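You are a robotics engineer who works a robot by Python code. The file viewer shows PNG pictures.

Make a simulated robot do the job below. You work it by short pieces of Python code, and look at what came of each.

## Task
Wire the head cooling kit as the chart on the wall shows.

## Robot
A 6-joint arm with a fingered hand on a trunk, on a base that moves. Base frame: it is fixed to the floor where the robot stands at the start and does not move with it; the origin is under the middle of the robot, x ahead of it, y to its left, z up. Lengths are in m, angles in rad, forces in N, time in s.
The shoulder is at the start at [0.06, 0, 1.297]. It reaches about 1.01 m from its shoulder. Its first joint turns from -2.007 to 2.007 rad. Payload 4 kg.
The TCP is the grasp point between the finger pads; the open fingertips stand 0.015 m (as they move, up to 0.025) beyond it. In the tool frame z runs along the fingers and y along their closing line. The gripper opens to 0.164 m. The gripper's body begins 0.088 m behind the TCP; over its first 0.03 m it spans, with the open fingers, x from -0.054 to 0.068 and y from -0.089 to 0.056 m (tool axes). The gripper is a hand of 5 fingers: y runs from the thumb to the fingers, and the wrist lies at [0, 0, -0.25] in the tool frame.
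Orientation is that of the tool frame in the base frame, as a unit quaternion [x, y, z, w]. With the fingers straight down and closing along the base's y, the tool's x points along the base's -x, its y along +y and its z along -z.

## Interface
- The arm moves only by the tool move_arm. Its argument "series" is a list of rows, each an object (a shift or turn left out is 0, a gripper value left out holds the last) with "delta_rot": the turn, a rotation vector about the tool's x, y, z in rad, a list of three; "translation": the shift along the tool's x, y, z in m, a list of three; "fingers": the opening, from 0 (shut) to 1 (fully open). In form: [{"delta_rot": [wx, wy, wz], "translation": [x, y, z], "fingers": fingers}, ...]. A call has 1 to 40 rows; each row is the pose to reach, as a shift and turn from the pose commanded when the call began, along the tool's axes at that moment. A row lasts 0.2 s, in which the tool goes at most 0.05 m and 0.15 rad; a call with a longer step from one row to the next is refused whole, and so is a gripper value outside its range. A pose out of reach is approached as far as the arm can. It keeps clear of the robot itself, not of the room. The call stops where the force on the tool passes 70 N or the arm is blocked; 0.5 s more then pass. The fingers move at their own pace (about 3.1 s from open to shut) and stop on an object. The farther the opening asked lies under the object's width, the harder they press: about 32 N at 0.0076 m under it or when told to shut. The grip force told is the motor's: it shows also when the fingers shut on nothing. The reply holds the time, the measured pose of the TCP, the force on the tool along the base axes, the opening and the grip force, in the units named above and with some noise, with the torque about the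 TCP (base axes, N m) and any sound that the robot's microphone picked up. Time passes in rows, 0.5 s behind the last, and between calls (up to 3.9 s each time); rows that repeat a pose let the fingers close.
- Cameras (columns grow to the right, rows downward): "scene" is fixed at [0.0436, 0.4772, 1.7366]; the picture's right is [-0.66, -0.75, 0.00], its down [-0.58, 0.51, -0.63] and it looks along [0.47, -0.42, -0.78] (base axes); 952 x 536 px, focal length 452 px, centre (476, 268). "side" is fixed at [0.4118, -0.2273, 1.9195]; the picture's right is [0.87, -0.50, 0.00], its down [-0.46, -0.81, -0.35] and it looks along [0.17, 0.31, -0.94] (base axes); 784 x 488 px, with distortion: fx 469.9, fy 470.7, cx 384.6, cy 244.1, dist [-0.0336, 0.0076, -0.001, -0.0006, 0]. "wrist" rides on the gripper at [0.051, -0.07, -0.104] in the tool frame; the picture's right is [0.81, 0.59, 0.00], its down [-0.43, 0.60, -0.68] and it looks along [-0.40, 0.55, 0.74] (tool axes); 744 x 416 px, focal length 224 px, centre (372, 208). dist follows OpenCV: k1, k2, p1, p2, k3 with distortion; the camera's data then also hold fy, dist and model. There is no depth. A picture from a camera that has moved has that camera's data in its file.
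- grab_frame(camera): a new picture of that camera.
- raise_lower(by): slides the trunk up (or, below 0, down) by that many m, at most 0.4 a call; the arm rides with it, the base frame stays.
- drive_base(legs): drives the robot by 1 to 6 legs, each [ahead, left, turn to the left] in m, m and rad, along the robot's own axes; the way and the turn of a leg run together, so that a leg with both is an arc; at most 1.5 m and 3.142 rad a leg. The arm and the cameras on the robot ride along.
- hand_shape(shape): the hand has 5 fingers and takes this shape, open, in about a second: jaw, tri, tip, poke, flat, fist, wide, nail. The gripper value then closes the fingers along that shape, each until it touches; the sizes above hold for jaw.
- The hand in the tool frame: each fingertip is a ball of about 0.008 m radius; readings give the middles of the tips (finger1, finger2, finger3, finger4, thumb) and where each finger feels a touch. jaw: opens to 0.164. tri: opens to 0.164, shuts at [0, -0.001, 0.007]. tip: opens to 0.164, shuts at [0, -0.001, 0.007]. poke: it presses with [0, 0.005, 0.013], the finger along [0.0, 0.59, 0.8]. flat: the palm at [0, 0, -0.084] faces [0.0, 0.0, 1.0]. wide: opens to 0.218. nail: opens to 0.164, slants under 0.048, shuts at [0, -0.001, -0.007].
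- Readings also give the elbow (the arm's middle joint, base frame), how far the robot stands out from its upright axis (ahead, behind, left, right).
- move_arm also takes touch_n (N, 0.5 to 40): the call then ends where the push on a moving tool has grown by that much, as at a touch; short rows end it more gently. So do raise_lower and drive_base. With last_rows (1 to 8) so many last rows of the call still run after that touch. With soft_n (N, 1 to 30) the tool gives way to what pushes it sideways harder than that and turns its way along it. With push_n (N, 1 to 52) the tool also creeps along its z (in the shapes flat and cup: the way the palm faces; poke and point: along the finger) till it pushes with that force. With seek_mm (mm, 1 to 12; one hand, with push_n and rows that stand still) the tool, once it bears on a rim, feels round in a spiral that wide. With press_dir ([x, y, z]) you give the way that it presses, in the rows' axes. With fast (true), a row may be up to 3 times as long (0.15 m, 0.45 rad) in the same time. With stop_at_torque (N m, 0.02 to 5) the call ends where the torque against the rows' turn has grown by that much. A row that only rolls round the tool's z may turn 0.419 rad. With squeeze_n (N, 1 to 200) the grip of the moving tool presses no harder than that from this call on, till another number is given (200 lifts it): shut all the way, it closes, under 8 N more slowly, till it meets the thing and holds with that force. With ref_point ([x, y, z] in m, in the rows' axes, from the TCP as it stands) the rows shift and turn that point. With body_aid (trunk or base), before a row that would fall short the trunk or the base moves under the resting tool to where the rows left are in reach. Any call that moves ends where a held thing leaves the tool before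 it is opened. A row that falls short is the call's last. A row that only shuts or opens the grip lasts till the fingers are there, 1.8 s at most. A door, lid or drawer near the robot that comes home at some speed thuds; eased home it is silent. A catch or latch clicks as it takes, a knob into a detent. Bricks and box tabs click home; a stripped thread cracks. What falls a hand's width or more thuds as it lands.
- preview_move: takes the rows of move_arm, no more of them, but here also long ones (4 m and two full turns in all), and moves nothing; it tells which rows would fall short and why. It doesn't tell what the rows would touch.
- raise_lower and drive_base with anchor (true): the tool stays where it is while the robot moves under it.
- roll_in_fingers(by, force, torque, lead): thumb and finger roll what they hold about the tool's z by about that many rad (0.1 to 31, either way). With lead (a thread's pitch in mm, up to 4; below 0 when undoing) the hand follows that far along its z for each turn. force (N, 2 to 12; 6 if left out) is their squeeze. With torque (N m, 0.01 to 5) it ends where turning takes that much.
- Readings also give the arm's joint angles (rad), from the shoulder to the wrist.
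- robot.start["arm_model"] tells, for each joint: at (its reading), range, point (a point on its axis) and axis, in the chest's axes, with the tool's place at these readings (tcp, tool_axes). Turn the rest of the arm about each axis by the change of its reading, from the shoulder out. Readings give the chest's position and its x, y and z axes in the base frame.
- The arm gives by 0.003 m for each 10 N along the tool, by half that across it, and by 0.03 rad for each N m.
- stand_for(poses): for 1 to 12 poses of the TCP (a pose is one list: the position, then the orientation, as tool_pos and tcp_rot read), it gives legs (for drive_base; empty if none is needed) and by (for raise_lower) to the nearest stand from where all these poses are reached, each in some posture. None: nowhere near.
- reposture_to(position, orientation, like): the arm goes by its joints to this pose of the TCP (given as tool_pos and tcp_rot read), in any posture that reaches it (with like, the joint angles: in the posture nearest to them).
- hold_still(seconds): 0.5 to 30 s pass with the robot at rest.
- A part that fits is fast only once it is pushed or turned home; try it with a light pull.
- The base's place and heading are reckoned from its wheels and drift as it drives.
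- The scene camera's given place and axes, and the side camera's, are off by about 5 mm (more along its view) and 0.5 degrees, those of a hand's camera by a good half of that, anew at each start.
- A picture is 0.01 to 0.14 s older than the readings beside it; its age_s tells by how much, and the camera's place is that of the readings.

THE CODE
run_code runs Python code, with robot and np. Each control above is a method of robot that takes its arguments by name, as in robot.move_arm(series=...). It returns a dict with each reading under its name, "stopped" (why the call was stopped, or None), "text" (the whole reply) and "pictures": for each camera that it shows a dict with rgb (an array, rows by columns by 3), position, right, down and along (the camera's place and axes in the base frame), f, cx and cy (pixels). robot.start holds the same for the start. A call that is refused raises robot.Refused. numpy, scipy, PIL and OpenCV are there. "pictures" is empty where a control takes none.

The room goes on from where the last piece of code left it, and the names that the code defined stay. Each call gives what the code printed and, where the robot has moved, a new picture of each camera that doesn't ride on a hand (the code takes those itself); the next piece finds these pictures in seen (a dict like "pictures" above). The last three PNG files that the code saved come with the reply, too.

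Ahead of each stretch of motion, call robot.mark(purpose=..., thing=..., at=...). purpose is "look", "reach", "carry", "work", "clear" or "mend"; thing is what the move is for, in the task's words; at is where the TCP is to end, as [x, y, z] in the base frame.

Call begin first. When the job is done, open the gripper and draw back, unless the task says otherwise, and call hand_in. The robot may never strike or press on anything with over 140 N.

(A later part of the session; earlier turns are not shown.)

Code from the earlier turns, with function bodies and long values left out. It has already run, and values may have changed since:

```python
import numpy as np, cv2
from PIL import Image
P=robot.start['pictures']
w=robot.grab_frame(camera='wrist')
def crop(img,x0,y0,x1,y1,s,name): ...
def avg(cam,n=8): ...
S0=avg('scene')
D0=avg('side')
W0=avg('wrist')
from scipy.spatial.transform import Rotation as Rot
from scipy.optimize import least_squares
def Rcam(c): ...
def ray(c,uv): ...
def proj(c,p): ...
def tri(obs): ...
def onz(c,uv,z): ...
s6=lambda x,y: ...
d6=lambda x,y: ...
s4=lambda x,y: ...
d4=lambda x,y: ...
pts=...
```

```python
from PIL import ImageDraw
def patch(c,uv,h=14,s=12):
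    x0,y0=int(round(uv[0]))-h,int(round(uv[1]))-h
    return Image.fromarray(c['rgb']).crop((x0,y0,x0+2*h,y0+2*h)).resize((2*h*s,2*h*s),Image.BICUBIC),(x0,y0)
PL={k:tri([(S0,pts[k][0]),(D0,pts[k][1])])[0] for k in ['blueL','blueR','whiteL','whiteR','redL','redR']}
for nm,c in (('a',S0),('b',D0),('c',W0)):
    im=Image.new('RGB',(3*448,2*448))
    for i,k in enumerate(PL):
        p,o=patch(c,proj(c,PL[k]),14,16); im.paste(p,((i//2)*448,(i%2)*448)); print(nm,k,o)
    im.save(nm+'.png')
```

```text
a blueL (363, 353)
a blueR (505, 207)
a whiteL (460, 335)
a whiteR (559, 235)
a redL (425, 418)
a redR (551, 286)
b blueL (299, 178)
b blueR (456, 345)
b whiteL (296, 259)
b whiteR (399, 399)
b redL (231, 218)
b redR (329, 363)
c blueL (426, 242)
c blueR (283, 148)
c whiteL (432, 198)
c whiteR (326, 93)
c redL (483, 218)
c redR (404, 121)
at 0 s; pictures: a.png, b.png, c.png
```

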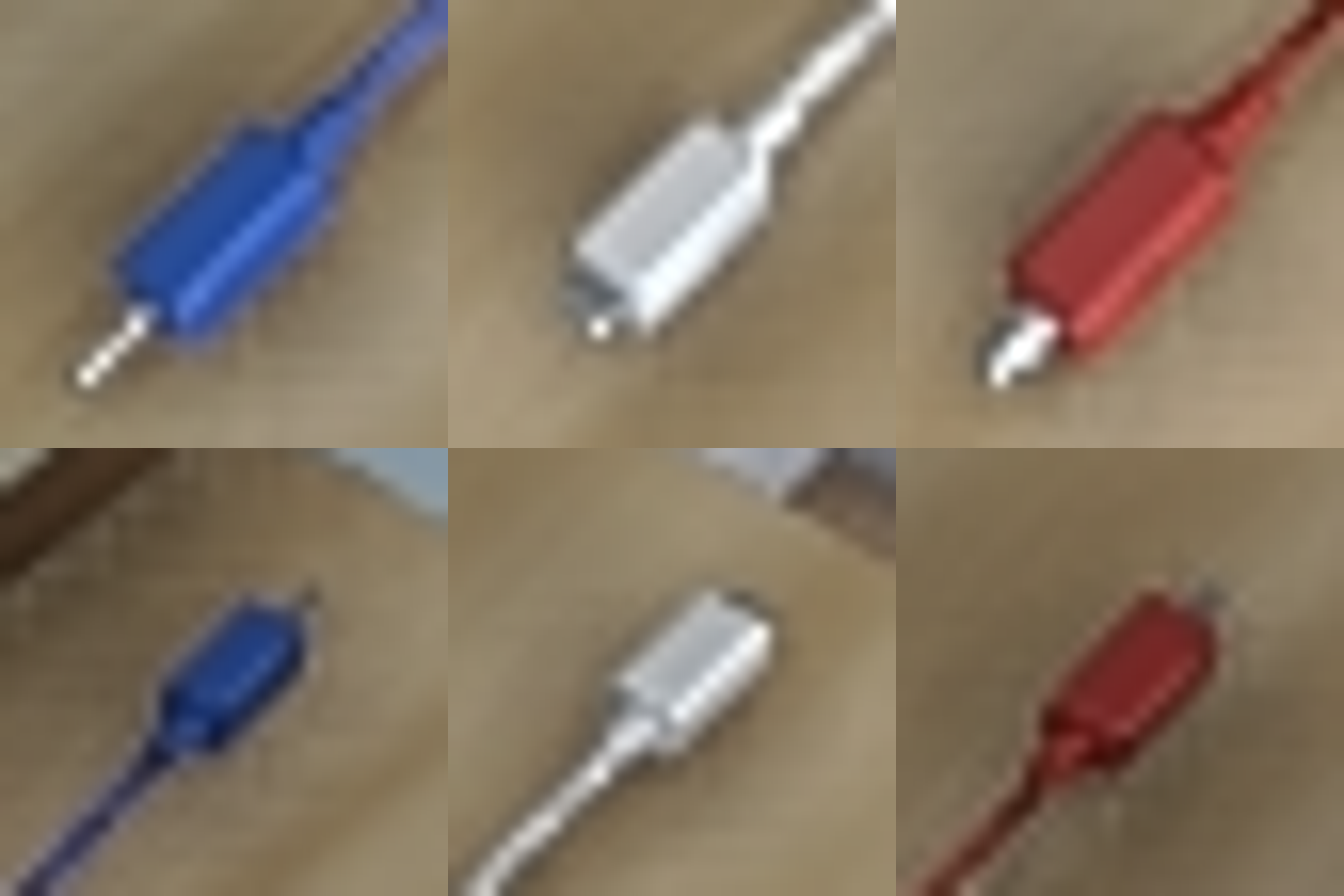

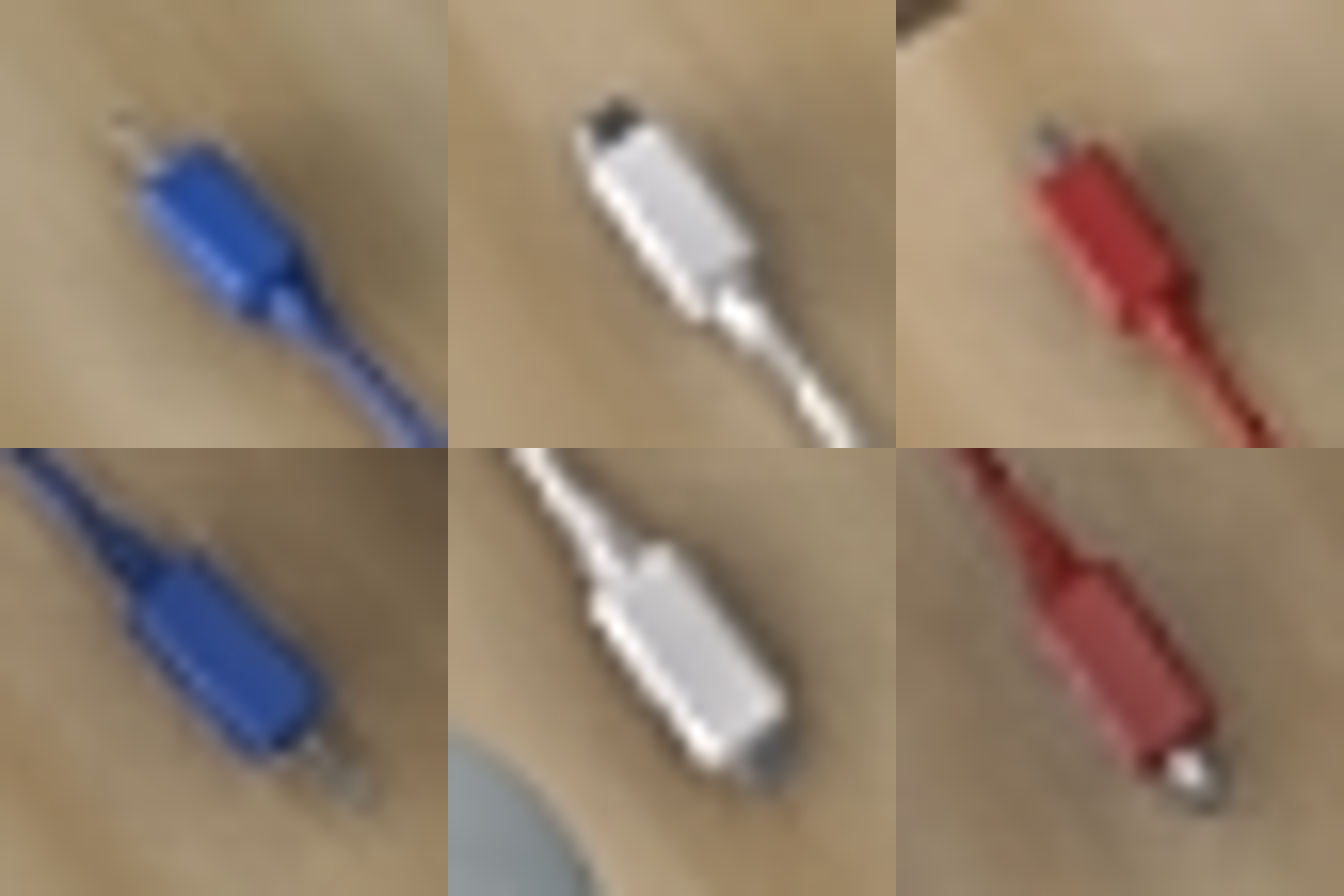

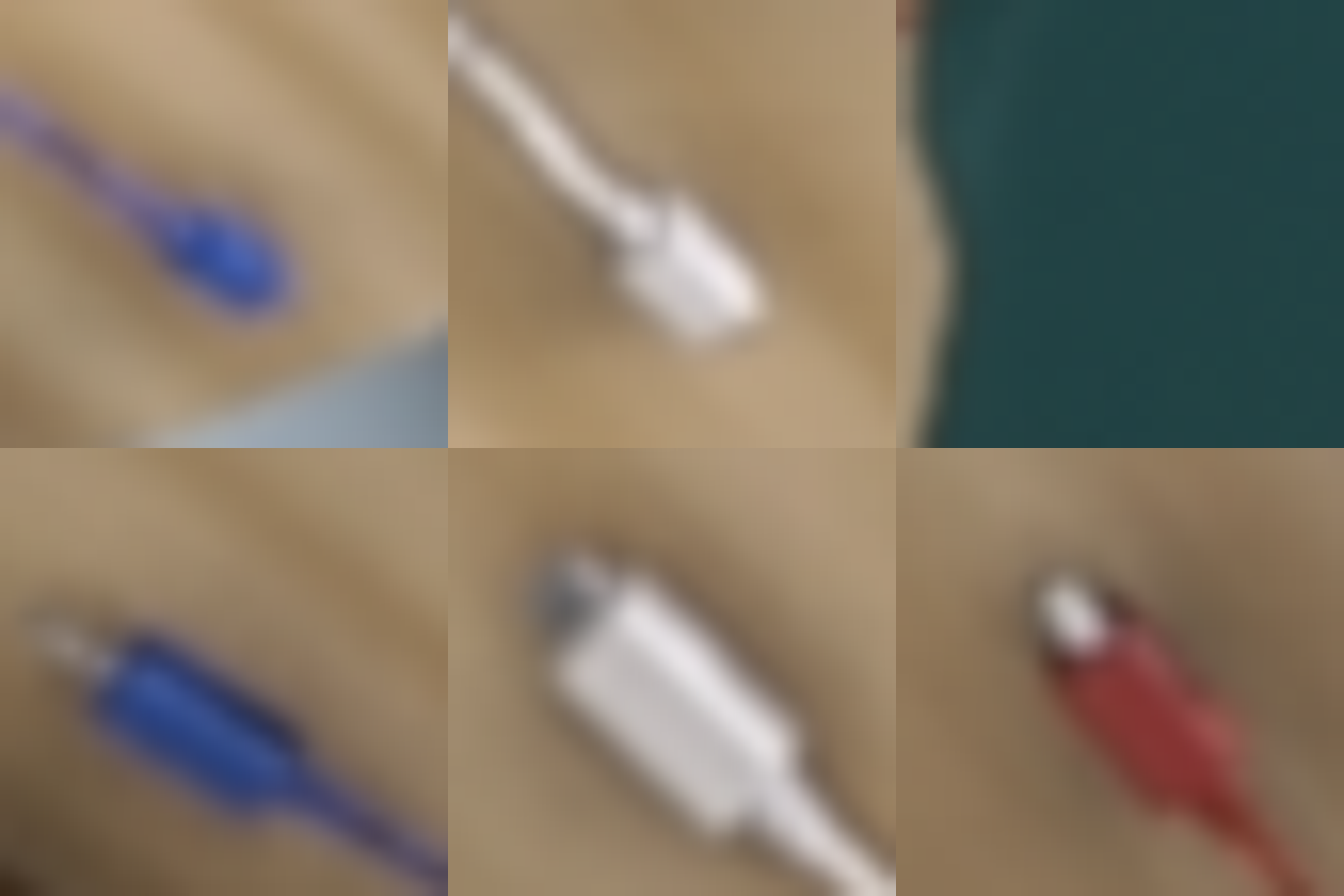

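```python
from scipy.special import ndtr
from scipy.ndimage import gaussian_filter
def polycov(pts2,X,Y,s):
    p=np.asarray(pts2); a=np.sum(p[:,0]*np.roll(p[:,1],-1)-np.roll(p[:,0],-1)*p[:,1])
    if a<0:p=p[::-1]
    cov=np.ones_like(X)
    for i in range(len(p)):
        e=p[(i+1)%len(p)]-p[i]; n=np.linalg.norm(e)
        if n<1e-6: continue
        cov=cov*ndtr((e[0]*(Y-p[i,1])-e[1]*(X-p[i,0]))/n/s)
    return cov
def prism(sec,x0,x1,sc1=1.0):
    # section in (y,z), ccw; returns faces [(verts,normal)]
    sec=np.array(sec);n=len(sec)
    A=np.c_[np.full(n,x0),sec];B=np.c_[np.full(n,x1),sec*sc1]
    F=[A[::-1],B]+[np.array([A[i],A[(i+1)%n],B[(i+1)%n],B[i]]) for i in range(n)]
    return F
def rect(w,h,c=0):
    w/=2;h/=2
    if c==0: return [(w,-h),(w,h),(-w,h),(-w,-h)]
    return [(w,-h+c),(w,h-c),(w-c,h),(-w+c,h),(-w,h-c),(-w,-h+c),(-w+c,-h),(w-c,-h)]
def circ(d,n=8): return [(d/2*np.cos(2*np.pi*(i+.5)/n),d/2*np.sin(2*np.pi*(i+.5)/n)) for i in range(n)]
def facecovs(c,solids,R,t,X,Y,s):
    # solids far to near
    order=np.argsort([-np.linalg.norm(R@np.vstack(F).mean(0)+t-c['position']) for F in solids])
    out=[]
    for j in order:
        cs=[]
        for f in solids[j]:
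            w=f@R.T+t; n=np.cross(w[1]-w[0],w[2]-w[1])
            cs.append(polycov(proj(c,w),X,Y,s) if n@(c['position']-w[0])>0 else None)
        cs=[x for x in cs if x is not None]
        tot=np.clip(sum(cs),0,1); out=[o*(1-tot) for o in out]+cs
    return out
def renderres(c,solids,R,t,box,sig=0.6,ss=3,mask=None,ret=False):
    x0,y0,x1,y1=box
    X,Y=np.meshgrid(x0+(np.arange((x1-x0)*ss)+.5)/ss,y0+(np.arange((y1-y0)*ss)+.5)/ss)
    cs=facecovs(c,solids,R,t,X,Y,0.4/ss)
    cs=[gaussian_filter(k,sig*ss).reshape(y1-y0,ss,x1-x0,ss).mean((1,3)) for k in cs]
    bg=1-np.clip(sum(cs),0,1)
    u,v=np.meshgrid(np.linspace(-1,1,x1-x0),np.linspace(-1,1,y1-y0))
    B=cs+[bg*k for k in (1,u,v,u*u,u*v,v*v)]
    A=np.stack([k.ravel() for k in B],1); I=c['rgb'][y0:y1,x0:x1].reshape(-1,3).astype(float)
    w=np.ones(len(I)) if mask is None else mask.ravel().astype(float)
    Aw=A*w[:,None]; mean=(I*w[:,None]).sum(0)/w.sum()
    co=np.linalg.solve(Aw.T@Aw+0.02*np.eye(A.shape[1]),Aw.T@((I-mean)*w[:,None]))
    M=A@co+mean
    if ret: return M.reshape(y1-y0,x1-x0,3)
    return ((M-I)*w[:,None]).ravel()
Rz=lambda a:Rot.from_rotvec([0,0,a]).as_matrix()
def plugsol(kind,L,Wd,H,ch=0.0015,tl=None):
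    body=prism(rect(Wd,H,ch),-L/2,L/2)
    tip={'white':prism(rect(.0084,.003),L/2,L/2+(tl or .007)),'blue':prism(circ(.0035,6),L/2,L/2+(tl or .014)),'red':prism(circ(.0055,6),L/2,L/2+(tl or .0095))}[kind]
    boot=prism(circ(.0045,6),-L/2-.014,-L/2,1.6)
    cab=prism(circ(.004,6),-L/2-.04,-L/2-.014)
    return [body,tip,boot,cab]
import time
for kind in ['white','blue','red']:
    views=[]
    for side,yaw in (('L',1.72),('R',-1.42)):
        for cn,c in (('S',S0),('D',D0),('W',W0)):
            if cn=='W' and side=='L': continue
            uv=proj(c,PL[kind+side]); x0,y0=np.round(uv).astype(int)-12
            views.append((side,cn,c,(x0,y0,x0+24,y0+24)))
    def unpack(x,i):
        side,cn,c,box=views[i]
        yaw=x[4 if side=='L' else 5]
        p=PL[kind+side]-[0,0,.002]+(Rcam(c)[:,:2]@x[6+2*i:8+2*i])*1e-3
        return c,plugsol(kind,x[0]*1e-3,x[1]*1e-3,x[2]*1e-3,.0012,x[3]*1e-3),Rz(yaw/30),p,box
    f=lambda x:np.concatenate([renderres(*unpack(x,i),sig=0.4) for i in range(len(views))])
    x=np.r_[30,14,12,{'white':7,'blue':14,'red':9.5}[kind],1.72*30,-1.42*30,np.zeros(2*len(views))]
    t0=time.time()
    r=least_squares(f,x,diff_step=None,x_scale=1.0,loss='soft_l1',f_scale=10,max_nfev=15)
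    print(kind,r.x[:4],np.degrees(r.x[4:6]/30),r.x[6:],np.sqrt(np.mean(r.fun**2)),time.time()-t0)
```

```text
white [27.7354 13.8821 12.8101  6.2361] [ 97.7045 -82.1107] [-0.5167  0.0938  1.6614 -0.5634  1.9308  0.4825  0.7711 -1.4899 -0.0889  5.7928] 10.1505749476008 26.29549288749695
blue [27.5723 13.4693 12.4456 13.5691] [102.0924 -76.8133] [-1.2922  0.7767  0.4399  0.4461  2.1143 -0.455   1.7609 -2.7382 -2.541   7.2704] 7.319253092752804 31.807443857192993
red [26.4513 13.4211 12.1833  9.6102] [ 96.5301 -82.4864] [-0.2193  1.0341  0.0697  0.8022  2.2942  0.0942  1.0802 -0.9478  4.3765  6.7453] 7.062311455748685 31.835216522216797
at 0 s; pictures: none, as the robot has not moved
```

```python
robot.mark(purpose='reach',thing='blue lead plug',at=[0.525,0.339,0.842])
r=robot.hand_shape(shape='tip'); print(r['text'])
S1=avg('scene',3);D1=avg('side',3);W1=avg('wrist',3)
crop(S1['rgb'],560,20,760,220,6,'a.png')
crop(D1['rgb'],300,340,500,488,6,'b.png')
crop(W1['rgb'],0,0,744,416,2,'c.png')
```

```text
time_s: 0.9
tool_pos: [0.3829, -0.2608, 1.1994]
tcp_rot: [0.0, 1.0, 0.0, -0.001]
force: [-0.3, 0.0, 0.6]
torque: [0.0, 0.01, 0.03]
width: 0.1636
finger_force: 0.0
shape: tip
fingertips: [[0.1116, -0.0362, -0.0097], [0.0529, 0.0718, 0.007], [-0.0531, 0.073, 0.0065], [-0.1117, -0.0361, -0.0103], [-0.0005, -0.0908, 0.0069]]
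joint angles: [0.681, 0.061, 0.0, 2.112, 0.0, 0.969, -2.251]
elbow: [0.1054, -0.0394, 1.6466]
trunk travel left (down, up): [-0.825, 0.165]
robot x, y, heading: [0.0018, -0.0023, -0.0]
stands out: [0.509, 0.308, 0.308, 0.361]
chest position: [0.001, -0.0005, 1.2963]
chest axes: [[1.0, 0.0, -0.0007], [0.0, 1.0, -0.0001], [0.0007, 0.0001, 1.0]]
at 1 s; pictures: scene, side, a.png, b.png, c.png
```

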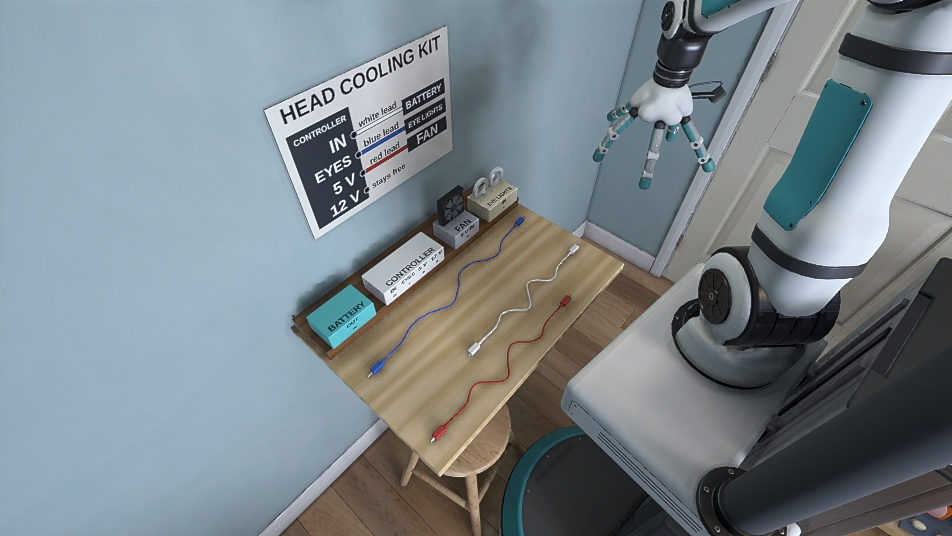

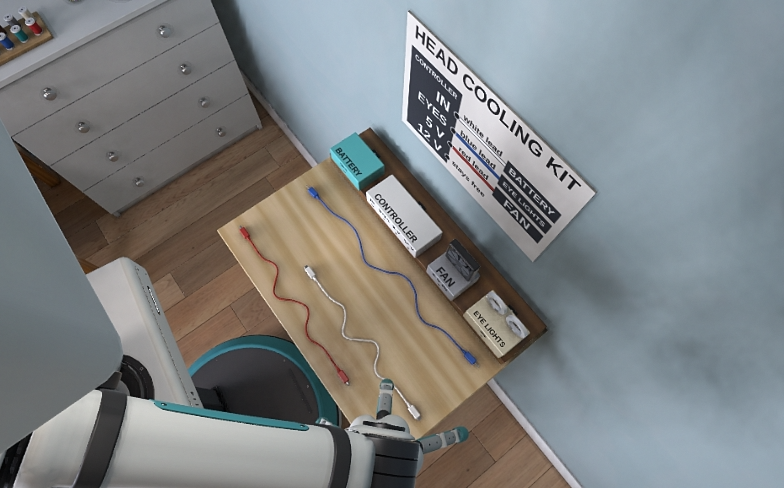

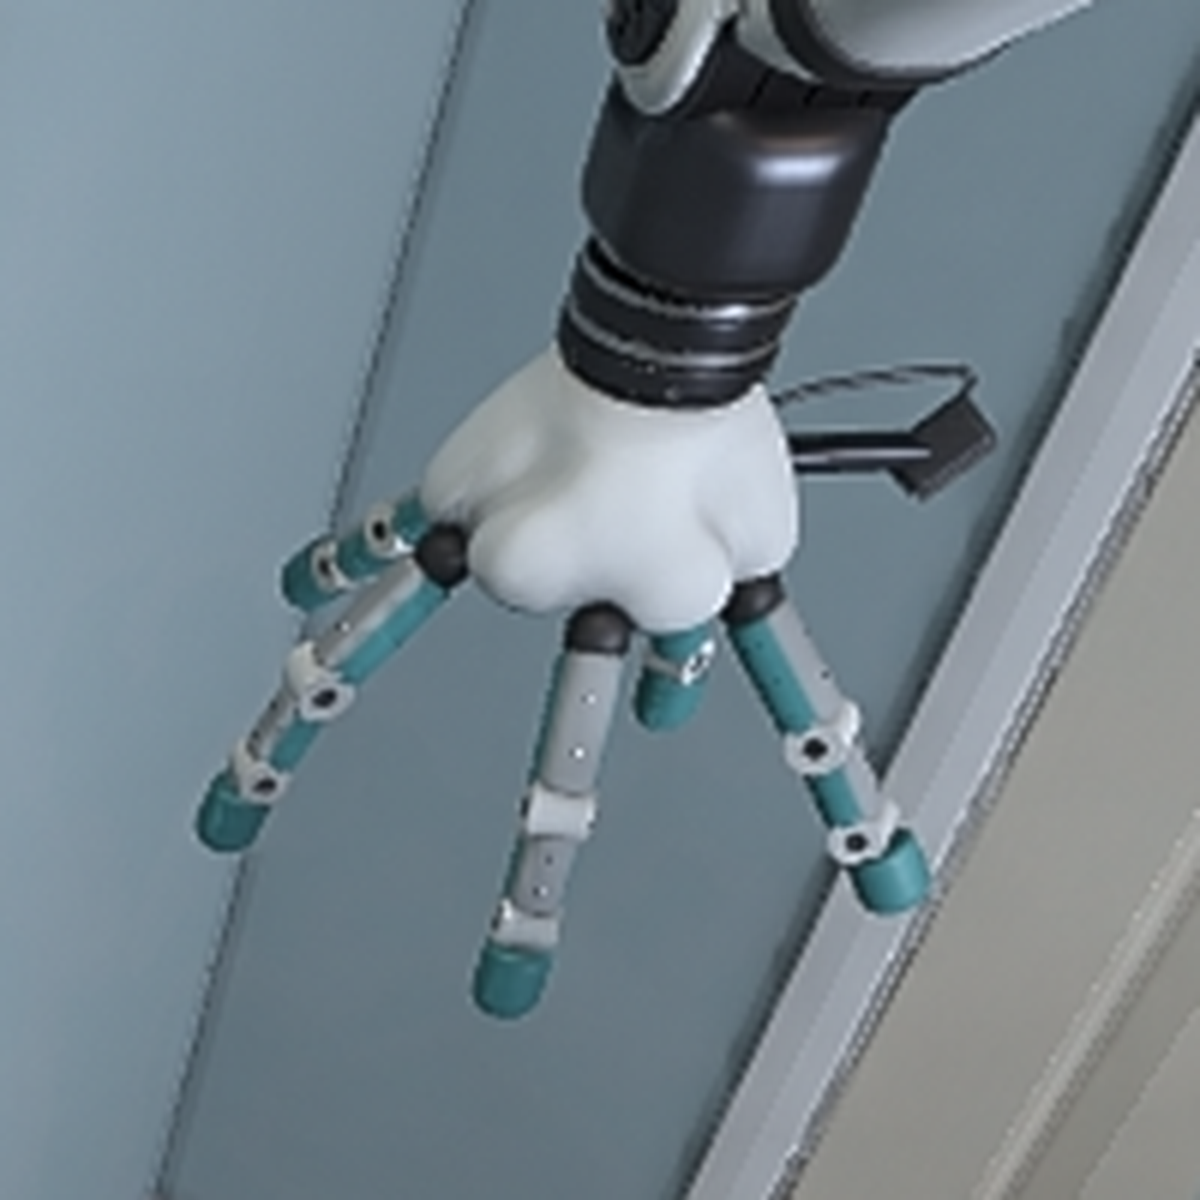

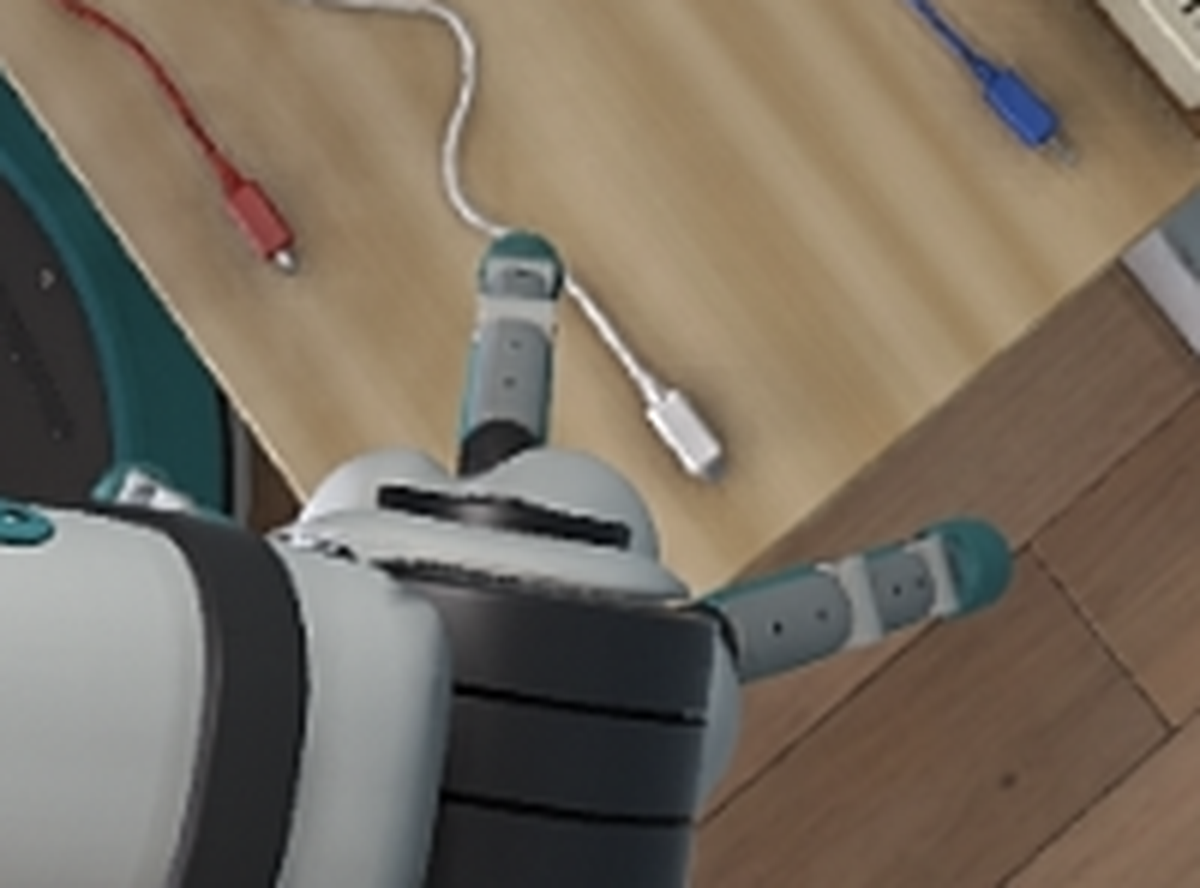

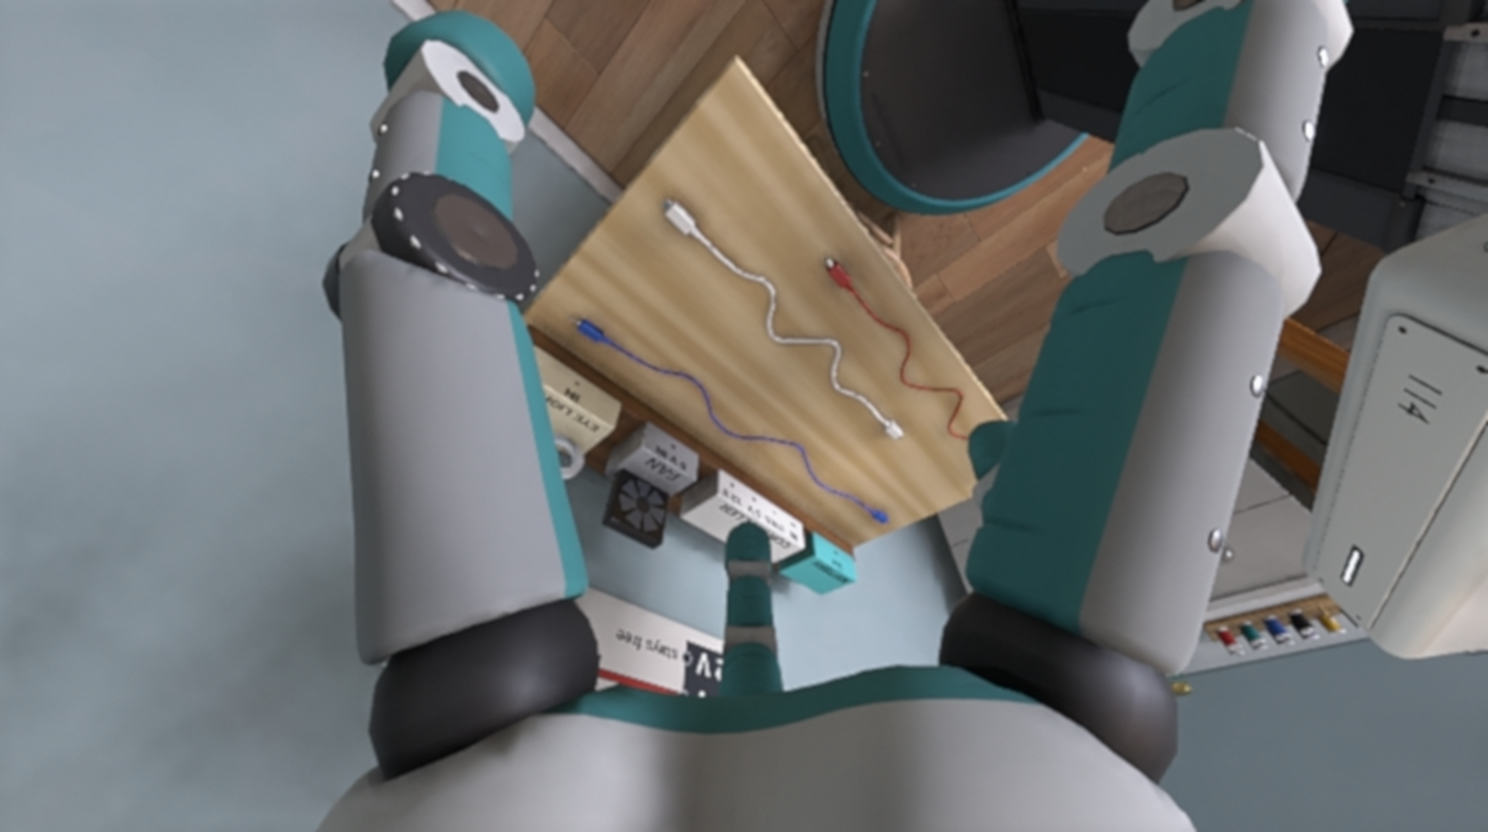

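```python
more={'frame_tfl':(s6(907,262),d6(782,742)),'frame_tfr':(s6(1040,165),d6(925,915)),'frame_tbl':(s6(885,243),d6(808,712)),'frame_bfl':(s6(905,395),d6(755,812)),'frame_bfr':(s6(1042,315),d6(890,967)),
'ringL':(s6(1143,165),d6(1058,1100)),'ringR':(s6(1237,97),d6(1177,1243)),
's12':(s6(883,606),d6(527,768)),'s5':(s6(803,672),d6(460,686)),'sIN':(s6(629,813),d6(318,516)),'sfan':(s6(1067,459),d6(714,986)),
'rail_bl':(s6(12,955),d6(300,45))}
for k,(a,b) in more.items():
    p,e=tri([(S0,a),(D0,b)]); print(k,p,e)
def TR(r): return np.array(r['tool_pos']),Rot.from_quat(r['tcp_rot']).as_matrix()
p0,R0=TR(r)
camT={'position':R0.T@(W1['position']-p0),'right':R0.T@W1['right'],'down':R0.T@W1['down'],'along':R0.T@W1['along'],'f':224.,'cx':372.,'cy':208.}
print(camT)
def simview(alpha,rt=0.025):
    im=np.full((832,1488,3),200,np.uint8); items=[]
    for a in np.radians([-18,54,126,198,270]):
        for t in np.linspace(0,1,40):
            rr=0.042+(rt-0.042)*t+0.006*np.sin(np.pi*t); items.append((np.array([rr*np.cos(a),rr*np.sin(a),-0.088+0.101*t]),0.0105-0.0025*t,(40,140,140)))
    d=np.array([np.cos(alpha),np.sin(alpha),0]);l=np.array([-d[1],d[0],0])
    for x in np.linspace(.012,.04,20):
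        for y in np.linspace(-.0065,.0065,9):
            for z in (.009,.012,.015,.018,.021): items.append((d*x+l*y+[0,0,z],.0012,(30,60,220) if z==.009 else (20,30,130)))
    for x in np.linspace(.04,.054,10): items.append((d*x+[0,0,.015],.00175,(255,255,0)))
    for x in (.06,.07,.08,.09): items.append((d*x+[0,0,.015],.002,(255,0,0)))
    items.sort(key=lambda k:-np.linalg.norm(k[0]-camT['position']))
    for p,rad,col in items:
        uv=proj(camT,p)*2; z=(p-camT['position'])@camT['along']
        cv2.circle(im,tuple(np.round(uv).astype(int)),int(max(1,448*rad/z)),col,-1)
    return im[100:700,400:1100]
Image.fromarray(np.hstack([simview(np.radians(90)),simview(np.radians(18))])).save('a.png')
```

```text
frame_tfl [0.7058 0.0073 0.9899] [array([-0.3, -0.2]), array([-0.2,  0.4])]
frame_tfr [ 0.7147 -0.0707  0.99  ] [array([-0.2, -0.1]), array([-0.1,  0.2])]
frame_tbl [0.7173 0.0104 0.9948] [array([-0.8, -0.4]), array([-0.4,  0.9])]
frame_bfl [0.7084 0.0096 0.9122] [array([0.5, 0.2]), array([ 0.3, -0.6])]
frame_bfr [ 0.7172 -0.0683  0.9056] [array([-1.1, -0.5]), array([-0.6,  1.3])]
ringL [ 0.7339 -0.1437  0.9368] [array([-0.7, -0.3]), array([-0.4,  0.8])]
ringR [ 0.741  -0.207   0.9365] [array([-0.7, -0.3]), array([-0.5,  1. ])]
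s12 [0.6473 0.0752 0.8813] [array([-0.4, -0.2]), array([-0.2,  0.4])]
s5 [0.643  0.1195 0.878 ] [array([-0.3, -0.1]), array([-0.1,  0.3])]
sIN [0.6308 0.2126 0.8784] [array([-0., -0.]), array([-0.,  0.])]
sfan [ 0.6633 -0.0365  0.8787] [array([-0.9, -0.4]), array([-0.5,  1. ])]
rail_bl [0.7389 0.4219 0.8655] [array([0.2, 0.1]), array([ 0.1, -0.1])]
{'position': array([ 0.0503, -0.0727, -0.1034]), 'right': array([ 0.8092,  0.5875, -0.0015]), 'down': array([-0.4329,  0.5947, -0.6775]), 'along': array([-0.3972,  0.5488,  0.7355]), 'f': 224.0, 'cx': 372.0, 'cy': 208.0}
at 1 s; pictures: a.png
```

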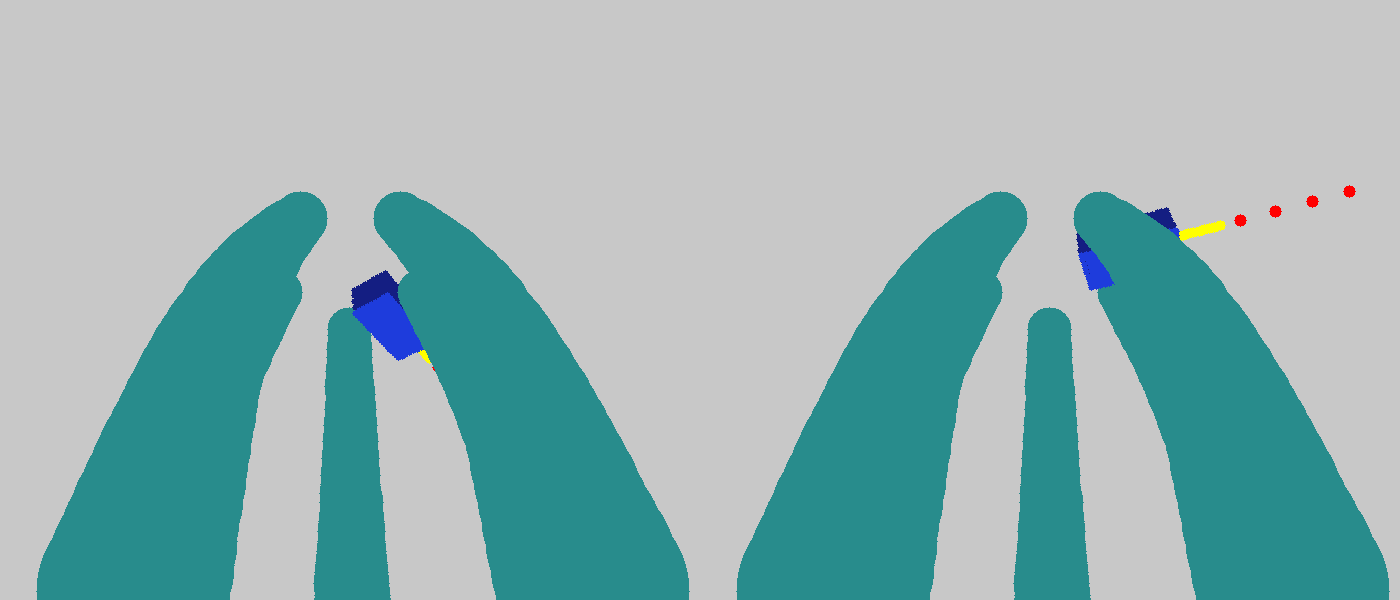

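```python
from scipy.interpolate import CubicSpline, PchipInterpolator
RD=np.diag([-1.,1,-1])
def Rh(head,pitch=0.,roll=0.):
    # tool y = plug heading (deg); pitch>0: nose up
    return Rz(np.radians(head-90))@Rot.from_rotvec([np.radians(pitch),0,0]).as_matrix()@Rot.from_rotvec([0,np.radians(roll),0]).as_matrix()@RD
def hv(head): return np.array([np.cos(np.radians(head)),np.sin(np.radians(head)),0])
ST={'p':np.array([0.3827,-0.2607,1.1995]),'R':RD.copy(),'last':r}
LOG=[]
def mkrows(poses,fing=None):
    rows=[]
    for i,(p,R) in enumerate(poses):
        d={'translation':(ST['R'].T@(p-ST['p'])).tolist(),'delta_rot':Rot.from_matrix(ST['R'].T@R).as_rotvec().tolist()}
        if fing is not None:
            f=fing[i] if np.ndim(fing) else fing
            if f is not None: d['fingers']=float(f)
        rows.append(d)
    return rows
def path(wps,R1=None,v=0.2,w=0.6,n=None,rspan=(0,1)):
    Pn=np.vstack([ST['p']]+[np.array(x,float) for x in wps]); R0=ST['R']; R1=R0 if R1 is None else R1
    s=np.r_[0,np.cumsum(np.maximum(np.linalg.norm(np.diff(Pn,axis=0),axis=1),1e-6))]
    cs=PchipInterpolator(s/s[-1],Pn) if len(Pn)>2 else (lambda u:Pn[0]+np.multiply.outer(u,Pn[1]-Pn[0]))
    rv=Rot.from_matrix(R0.T@R1).as_rotvec(); ang=np.linalg.norm(rv)
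    if n is None: n=int(np.ceil(max(s[-1]/v,ang/w/(rspan[1]-rspan[0]),0.3)*1.35/0.2))
    t=np.arange(1,n+1)/n; a=0.25
    prof=lambda t:np.where(t<a,t*t/(2*a),np.where(t>1-a,1-a-(1-t)**2/(2*a),t-a/2))/(1-a)
    u=prof(t); ur=prof(np.clip((t-rspan[0])/(rspan[1]-rspan[0]),0,1))
    return [(cs(ui),R0@Rot.from_rotvec(rv*k).as_matrix()) for ui,k in zip(u,ur)]
def go(poses,fing=None,show=True,**kw):
    rows=mkrows(poses,fing)
    r=robot.move_arm(series=rows,**kw); LOG.append(r); ST['last']=r
    p,R=TR(r)
    if r['stopped'] or any(k in kw for k in('push_n','soft_n')): ST['p'],ST['R']=p,(poses[-1][1] if np.linalg.norm(Rot.from_matrix(poses[-1][1].T@R).as_rotvec())<0.02 else R)
    else: ST['p'],ST['R']=np.array(poses[-1][0]),poses[-1][1]
    if show: print(r['text']); print('cmd err mm',(p-poses[-1][0])*1e3,'rot err deg',np.degrees(Rot.from_matrix(R@poses[-1][1].T).as_rotvec()))
    return r
tgt=np.array([0.5246,0.339,0])-0.0265*hv(102); tgt[2]=0.895
poses=path([[0.46,0.03,1.07],tgt],Rh(102),v=0.22)
pv=robot.preview_move(series=mkrows(poses)); print(len(poses),pv['text'])
fs=[robot.grab_frame(camera='wrist')['pictures']['wrist'] for i in range(4)]
for f in fs: print(f['position'],f['along'])
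robot.mark(purpose='reach',thing='blue lead, left plug',at=tgt.tolist())
r=robot.hand_shape(shape='jaw')
r=go(poses,0.34)
W2=avg('wrist',3); crop(W2['rgb'],0,0,744,416,2,'c.png')
```

```text
21 every row is in reach
fingertips at the last pose, as now bent (base frame): [[0.428, 0.254, 0.905], [0.463, 0.372, 0.888], [0.567, 0.394, 0.888], [0.647, 0.3, 0.905], [0.549, 0.224, 0.888]]
[ 0.3328 -0.3335  1.3029] [ 0.3957  0.5488 -0.7363]
[ 0.3328 -0.3335  1.3029] [ 0.3957  0.5488 -0.7363]
[ 0.3328 -0.3335  1.3029] [ 0.3957  0.5488 -0.7363]
[ 0.3328 -0.3335  1.3029] [ 0.3957  0.5488 -0.7363]
time_s: 6.5
tool_pos: [0.5323, 0.3125, 0.8928]
tcp_rot: [-0.103, 0.995, -0.001, 0.001]
force: [0.0, -0.5, 0.1]
torque: [0.02, -0.05, 0.01]
width: 0.0559
finger_force: 0.0
shape: jaw
fingertips: [[0.034, -0.0106, 0.0067], [0.0215, 0.0282, 0.0062], [-0.0214, 0.0281, 0.0061], [-0.034, -0.0113, 0.0056], [0.0003, -0.0359, 0.0065]]
joint angles: [-0.585, 0.97, 0.0, 1.602, -0.003, 0.567, -1.189]
elbow: [0.3213, 0.1709, 1.4626]
joints allow a turn about the tool's z of: [4.189, -1.745]
trunk travel left (down, up): [-0.825, 0.165]
robot x, y, heading: [0.0018, -0.0023, -0.0]
stands out: [0.608, 0.308, 0.385, 0.308]
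chest position: [0.0022, 0.0026, 1.2968]
chest axes: [[1.0, 0.0, -0.0017], [0.0, 1.0, -0.0022], [0.0017, 0.0022, 1.0]]
cmd err mm [ 2.1903 -0.5791 -2.2   ] rot err deg [-0.102  -0.1259 -0.1799]
at 6 s; pictures: scene, side, c.png
```

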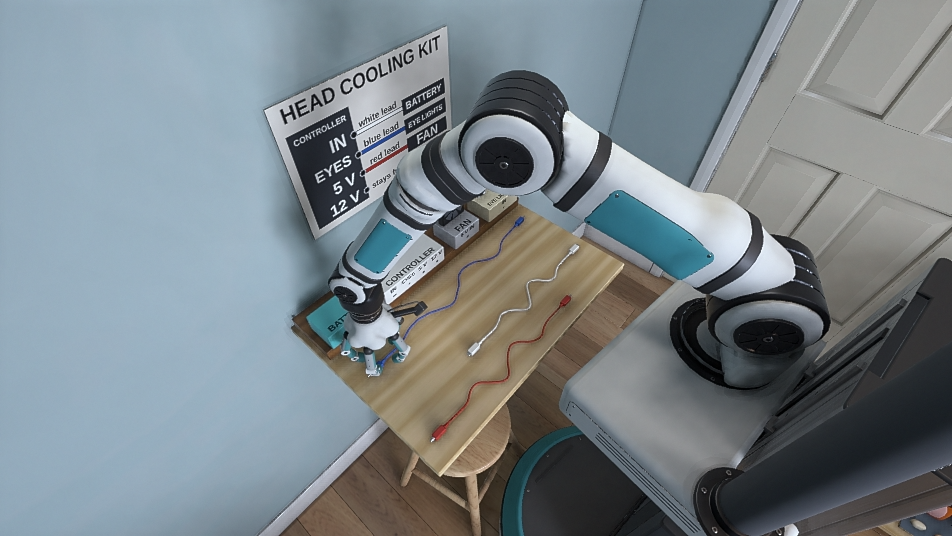

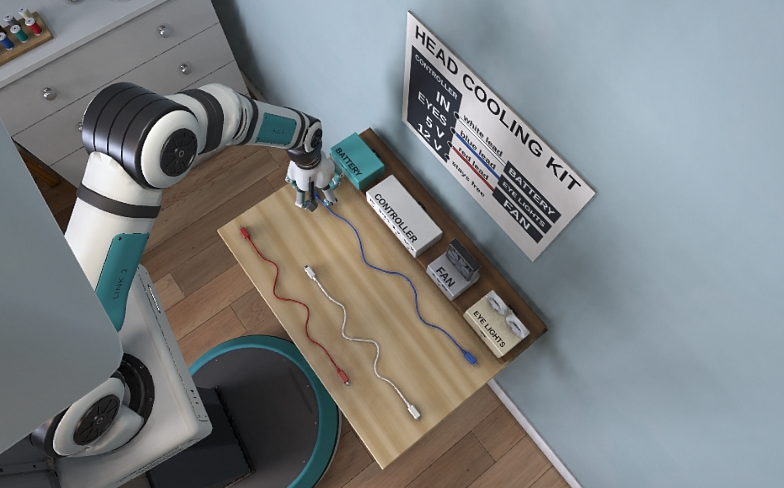

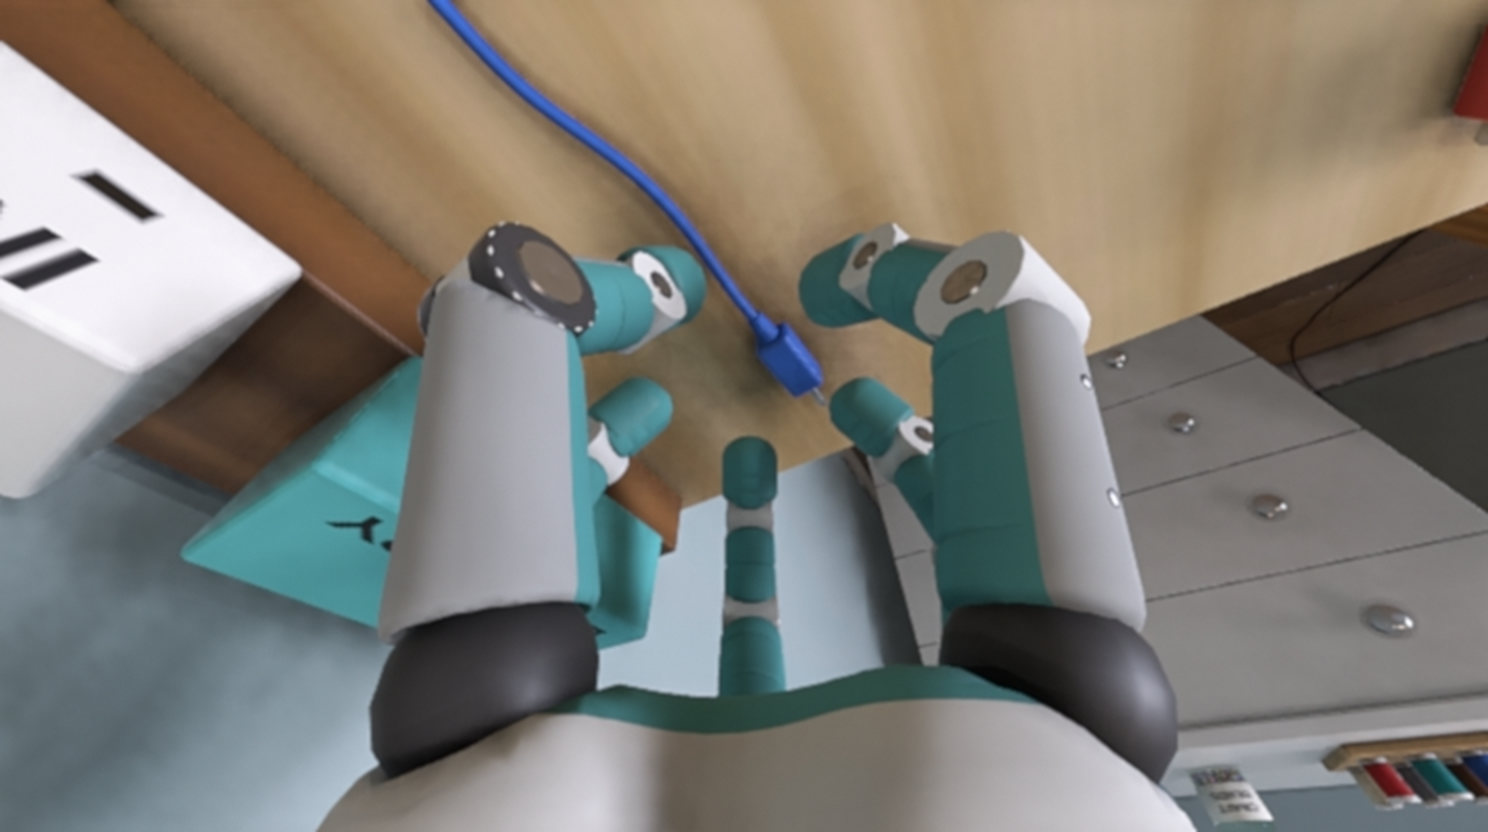

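```python
S2=avg('scene',3);D2=avg('side',3)
p2,R2=TR(r)
print(R2.T@(W2['position']-p2), R2.T@Rcam(W2))
def onplane(c,uv,n,p):
    d=ray(c,uv); return c['position']+d*((p-c['position'])@n)/(d@n)
for nm,a,uvs in (('f1',-18,[(964,279),(865,254)]),('th',270,[(548,274),(659,285)]),('f2',54,[(922,432)])):
    e=np.array([np.cos(np.radians(a)),np.sin(np.radians(a)),0]); n=np.array([-e[1],e[0],0]); n*=np.sign(n@camT['position'])
    for uv in uvs:
        for off in (0.009,0.011):
            q=onplane(camT,np.array(uv)/2,n,n*off); print(nm,off,'r',round(q@e,4),'z',round(q[2],4))
im=Image.fromarray(W2['rgb']).crop((280,100,490,290)).resize((1260,1140),Image.BICUBIC);dr=ImageDraw.Draw(im)
for t in r['fingertips']:
    t=np.array(t);u,v=(proj(camT,t)-[280,100])*6; rad=6*224*.008/((t-camT['position'])@camT['along']); dr.ellipse([u-rad,v-rad,u+rad,v+rad],outline='red')
im.save('a.png')
crop(W2['rgb'],0,50,240,300,5,'b.png')
crop(W0['rgb'],250,160,450,310,7,'c.png')
```

```text
[ 0.0511 -0.07   -0.102 ] [[ 0.8087 -0.4332 -0.3979]
 [ 0.5882  0.5947  0.5481]
 [-0.0008 -0.6773  0.7357]]
f1 0.009 r 0.0652 z -0.0402
f1 0.011 r 0.0654 z -0.043
f1 0.009 r 0.0536 z -0.0087
f1 0.011 r 0.0543 z -0.0129
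th 0.009 r 0.0657 z -0.0394
th 0.011 r 0.0661 z -0.0425
th 0.009 r 0.047 z -0.0124
th 0.011 r 0.0483 z -0.0168
f2 0.009 r 0.0521 z -0.0065
f2 0.011 r 0.0499 z -0.0091
at 6 s; pictures: a.png, b.png, c.png
```

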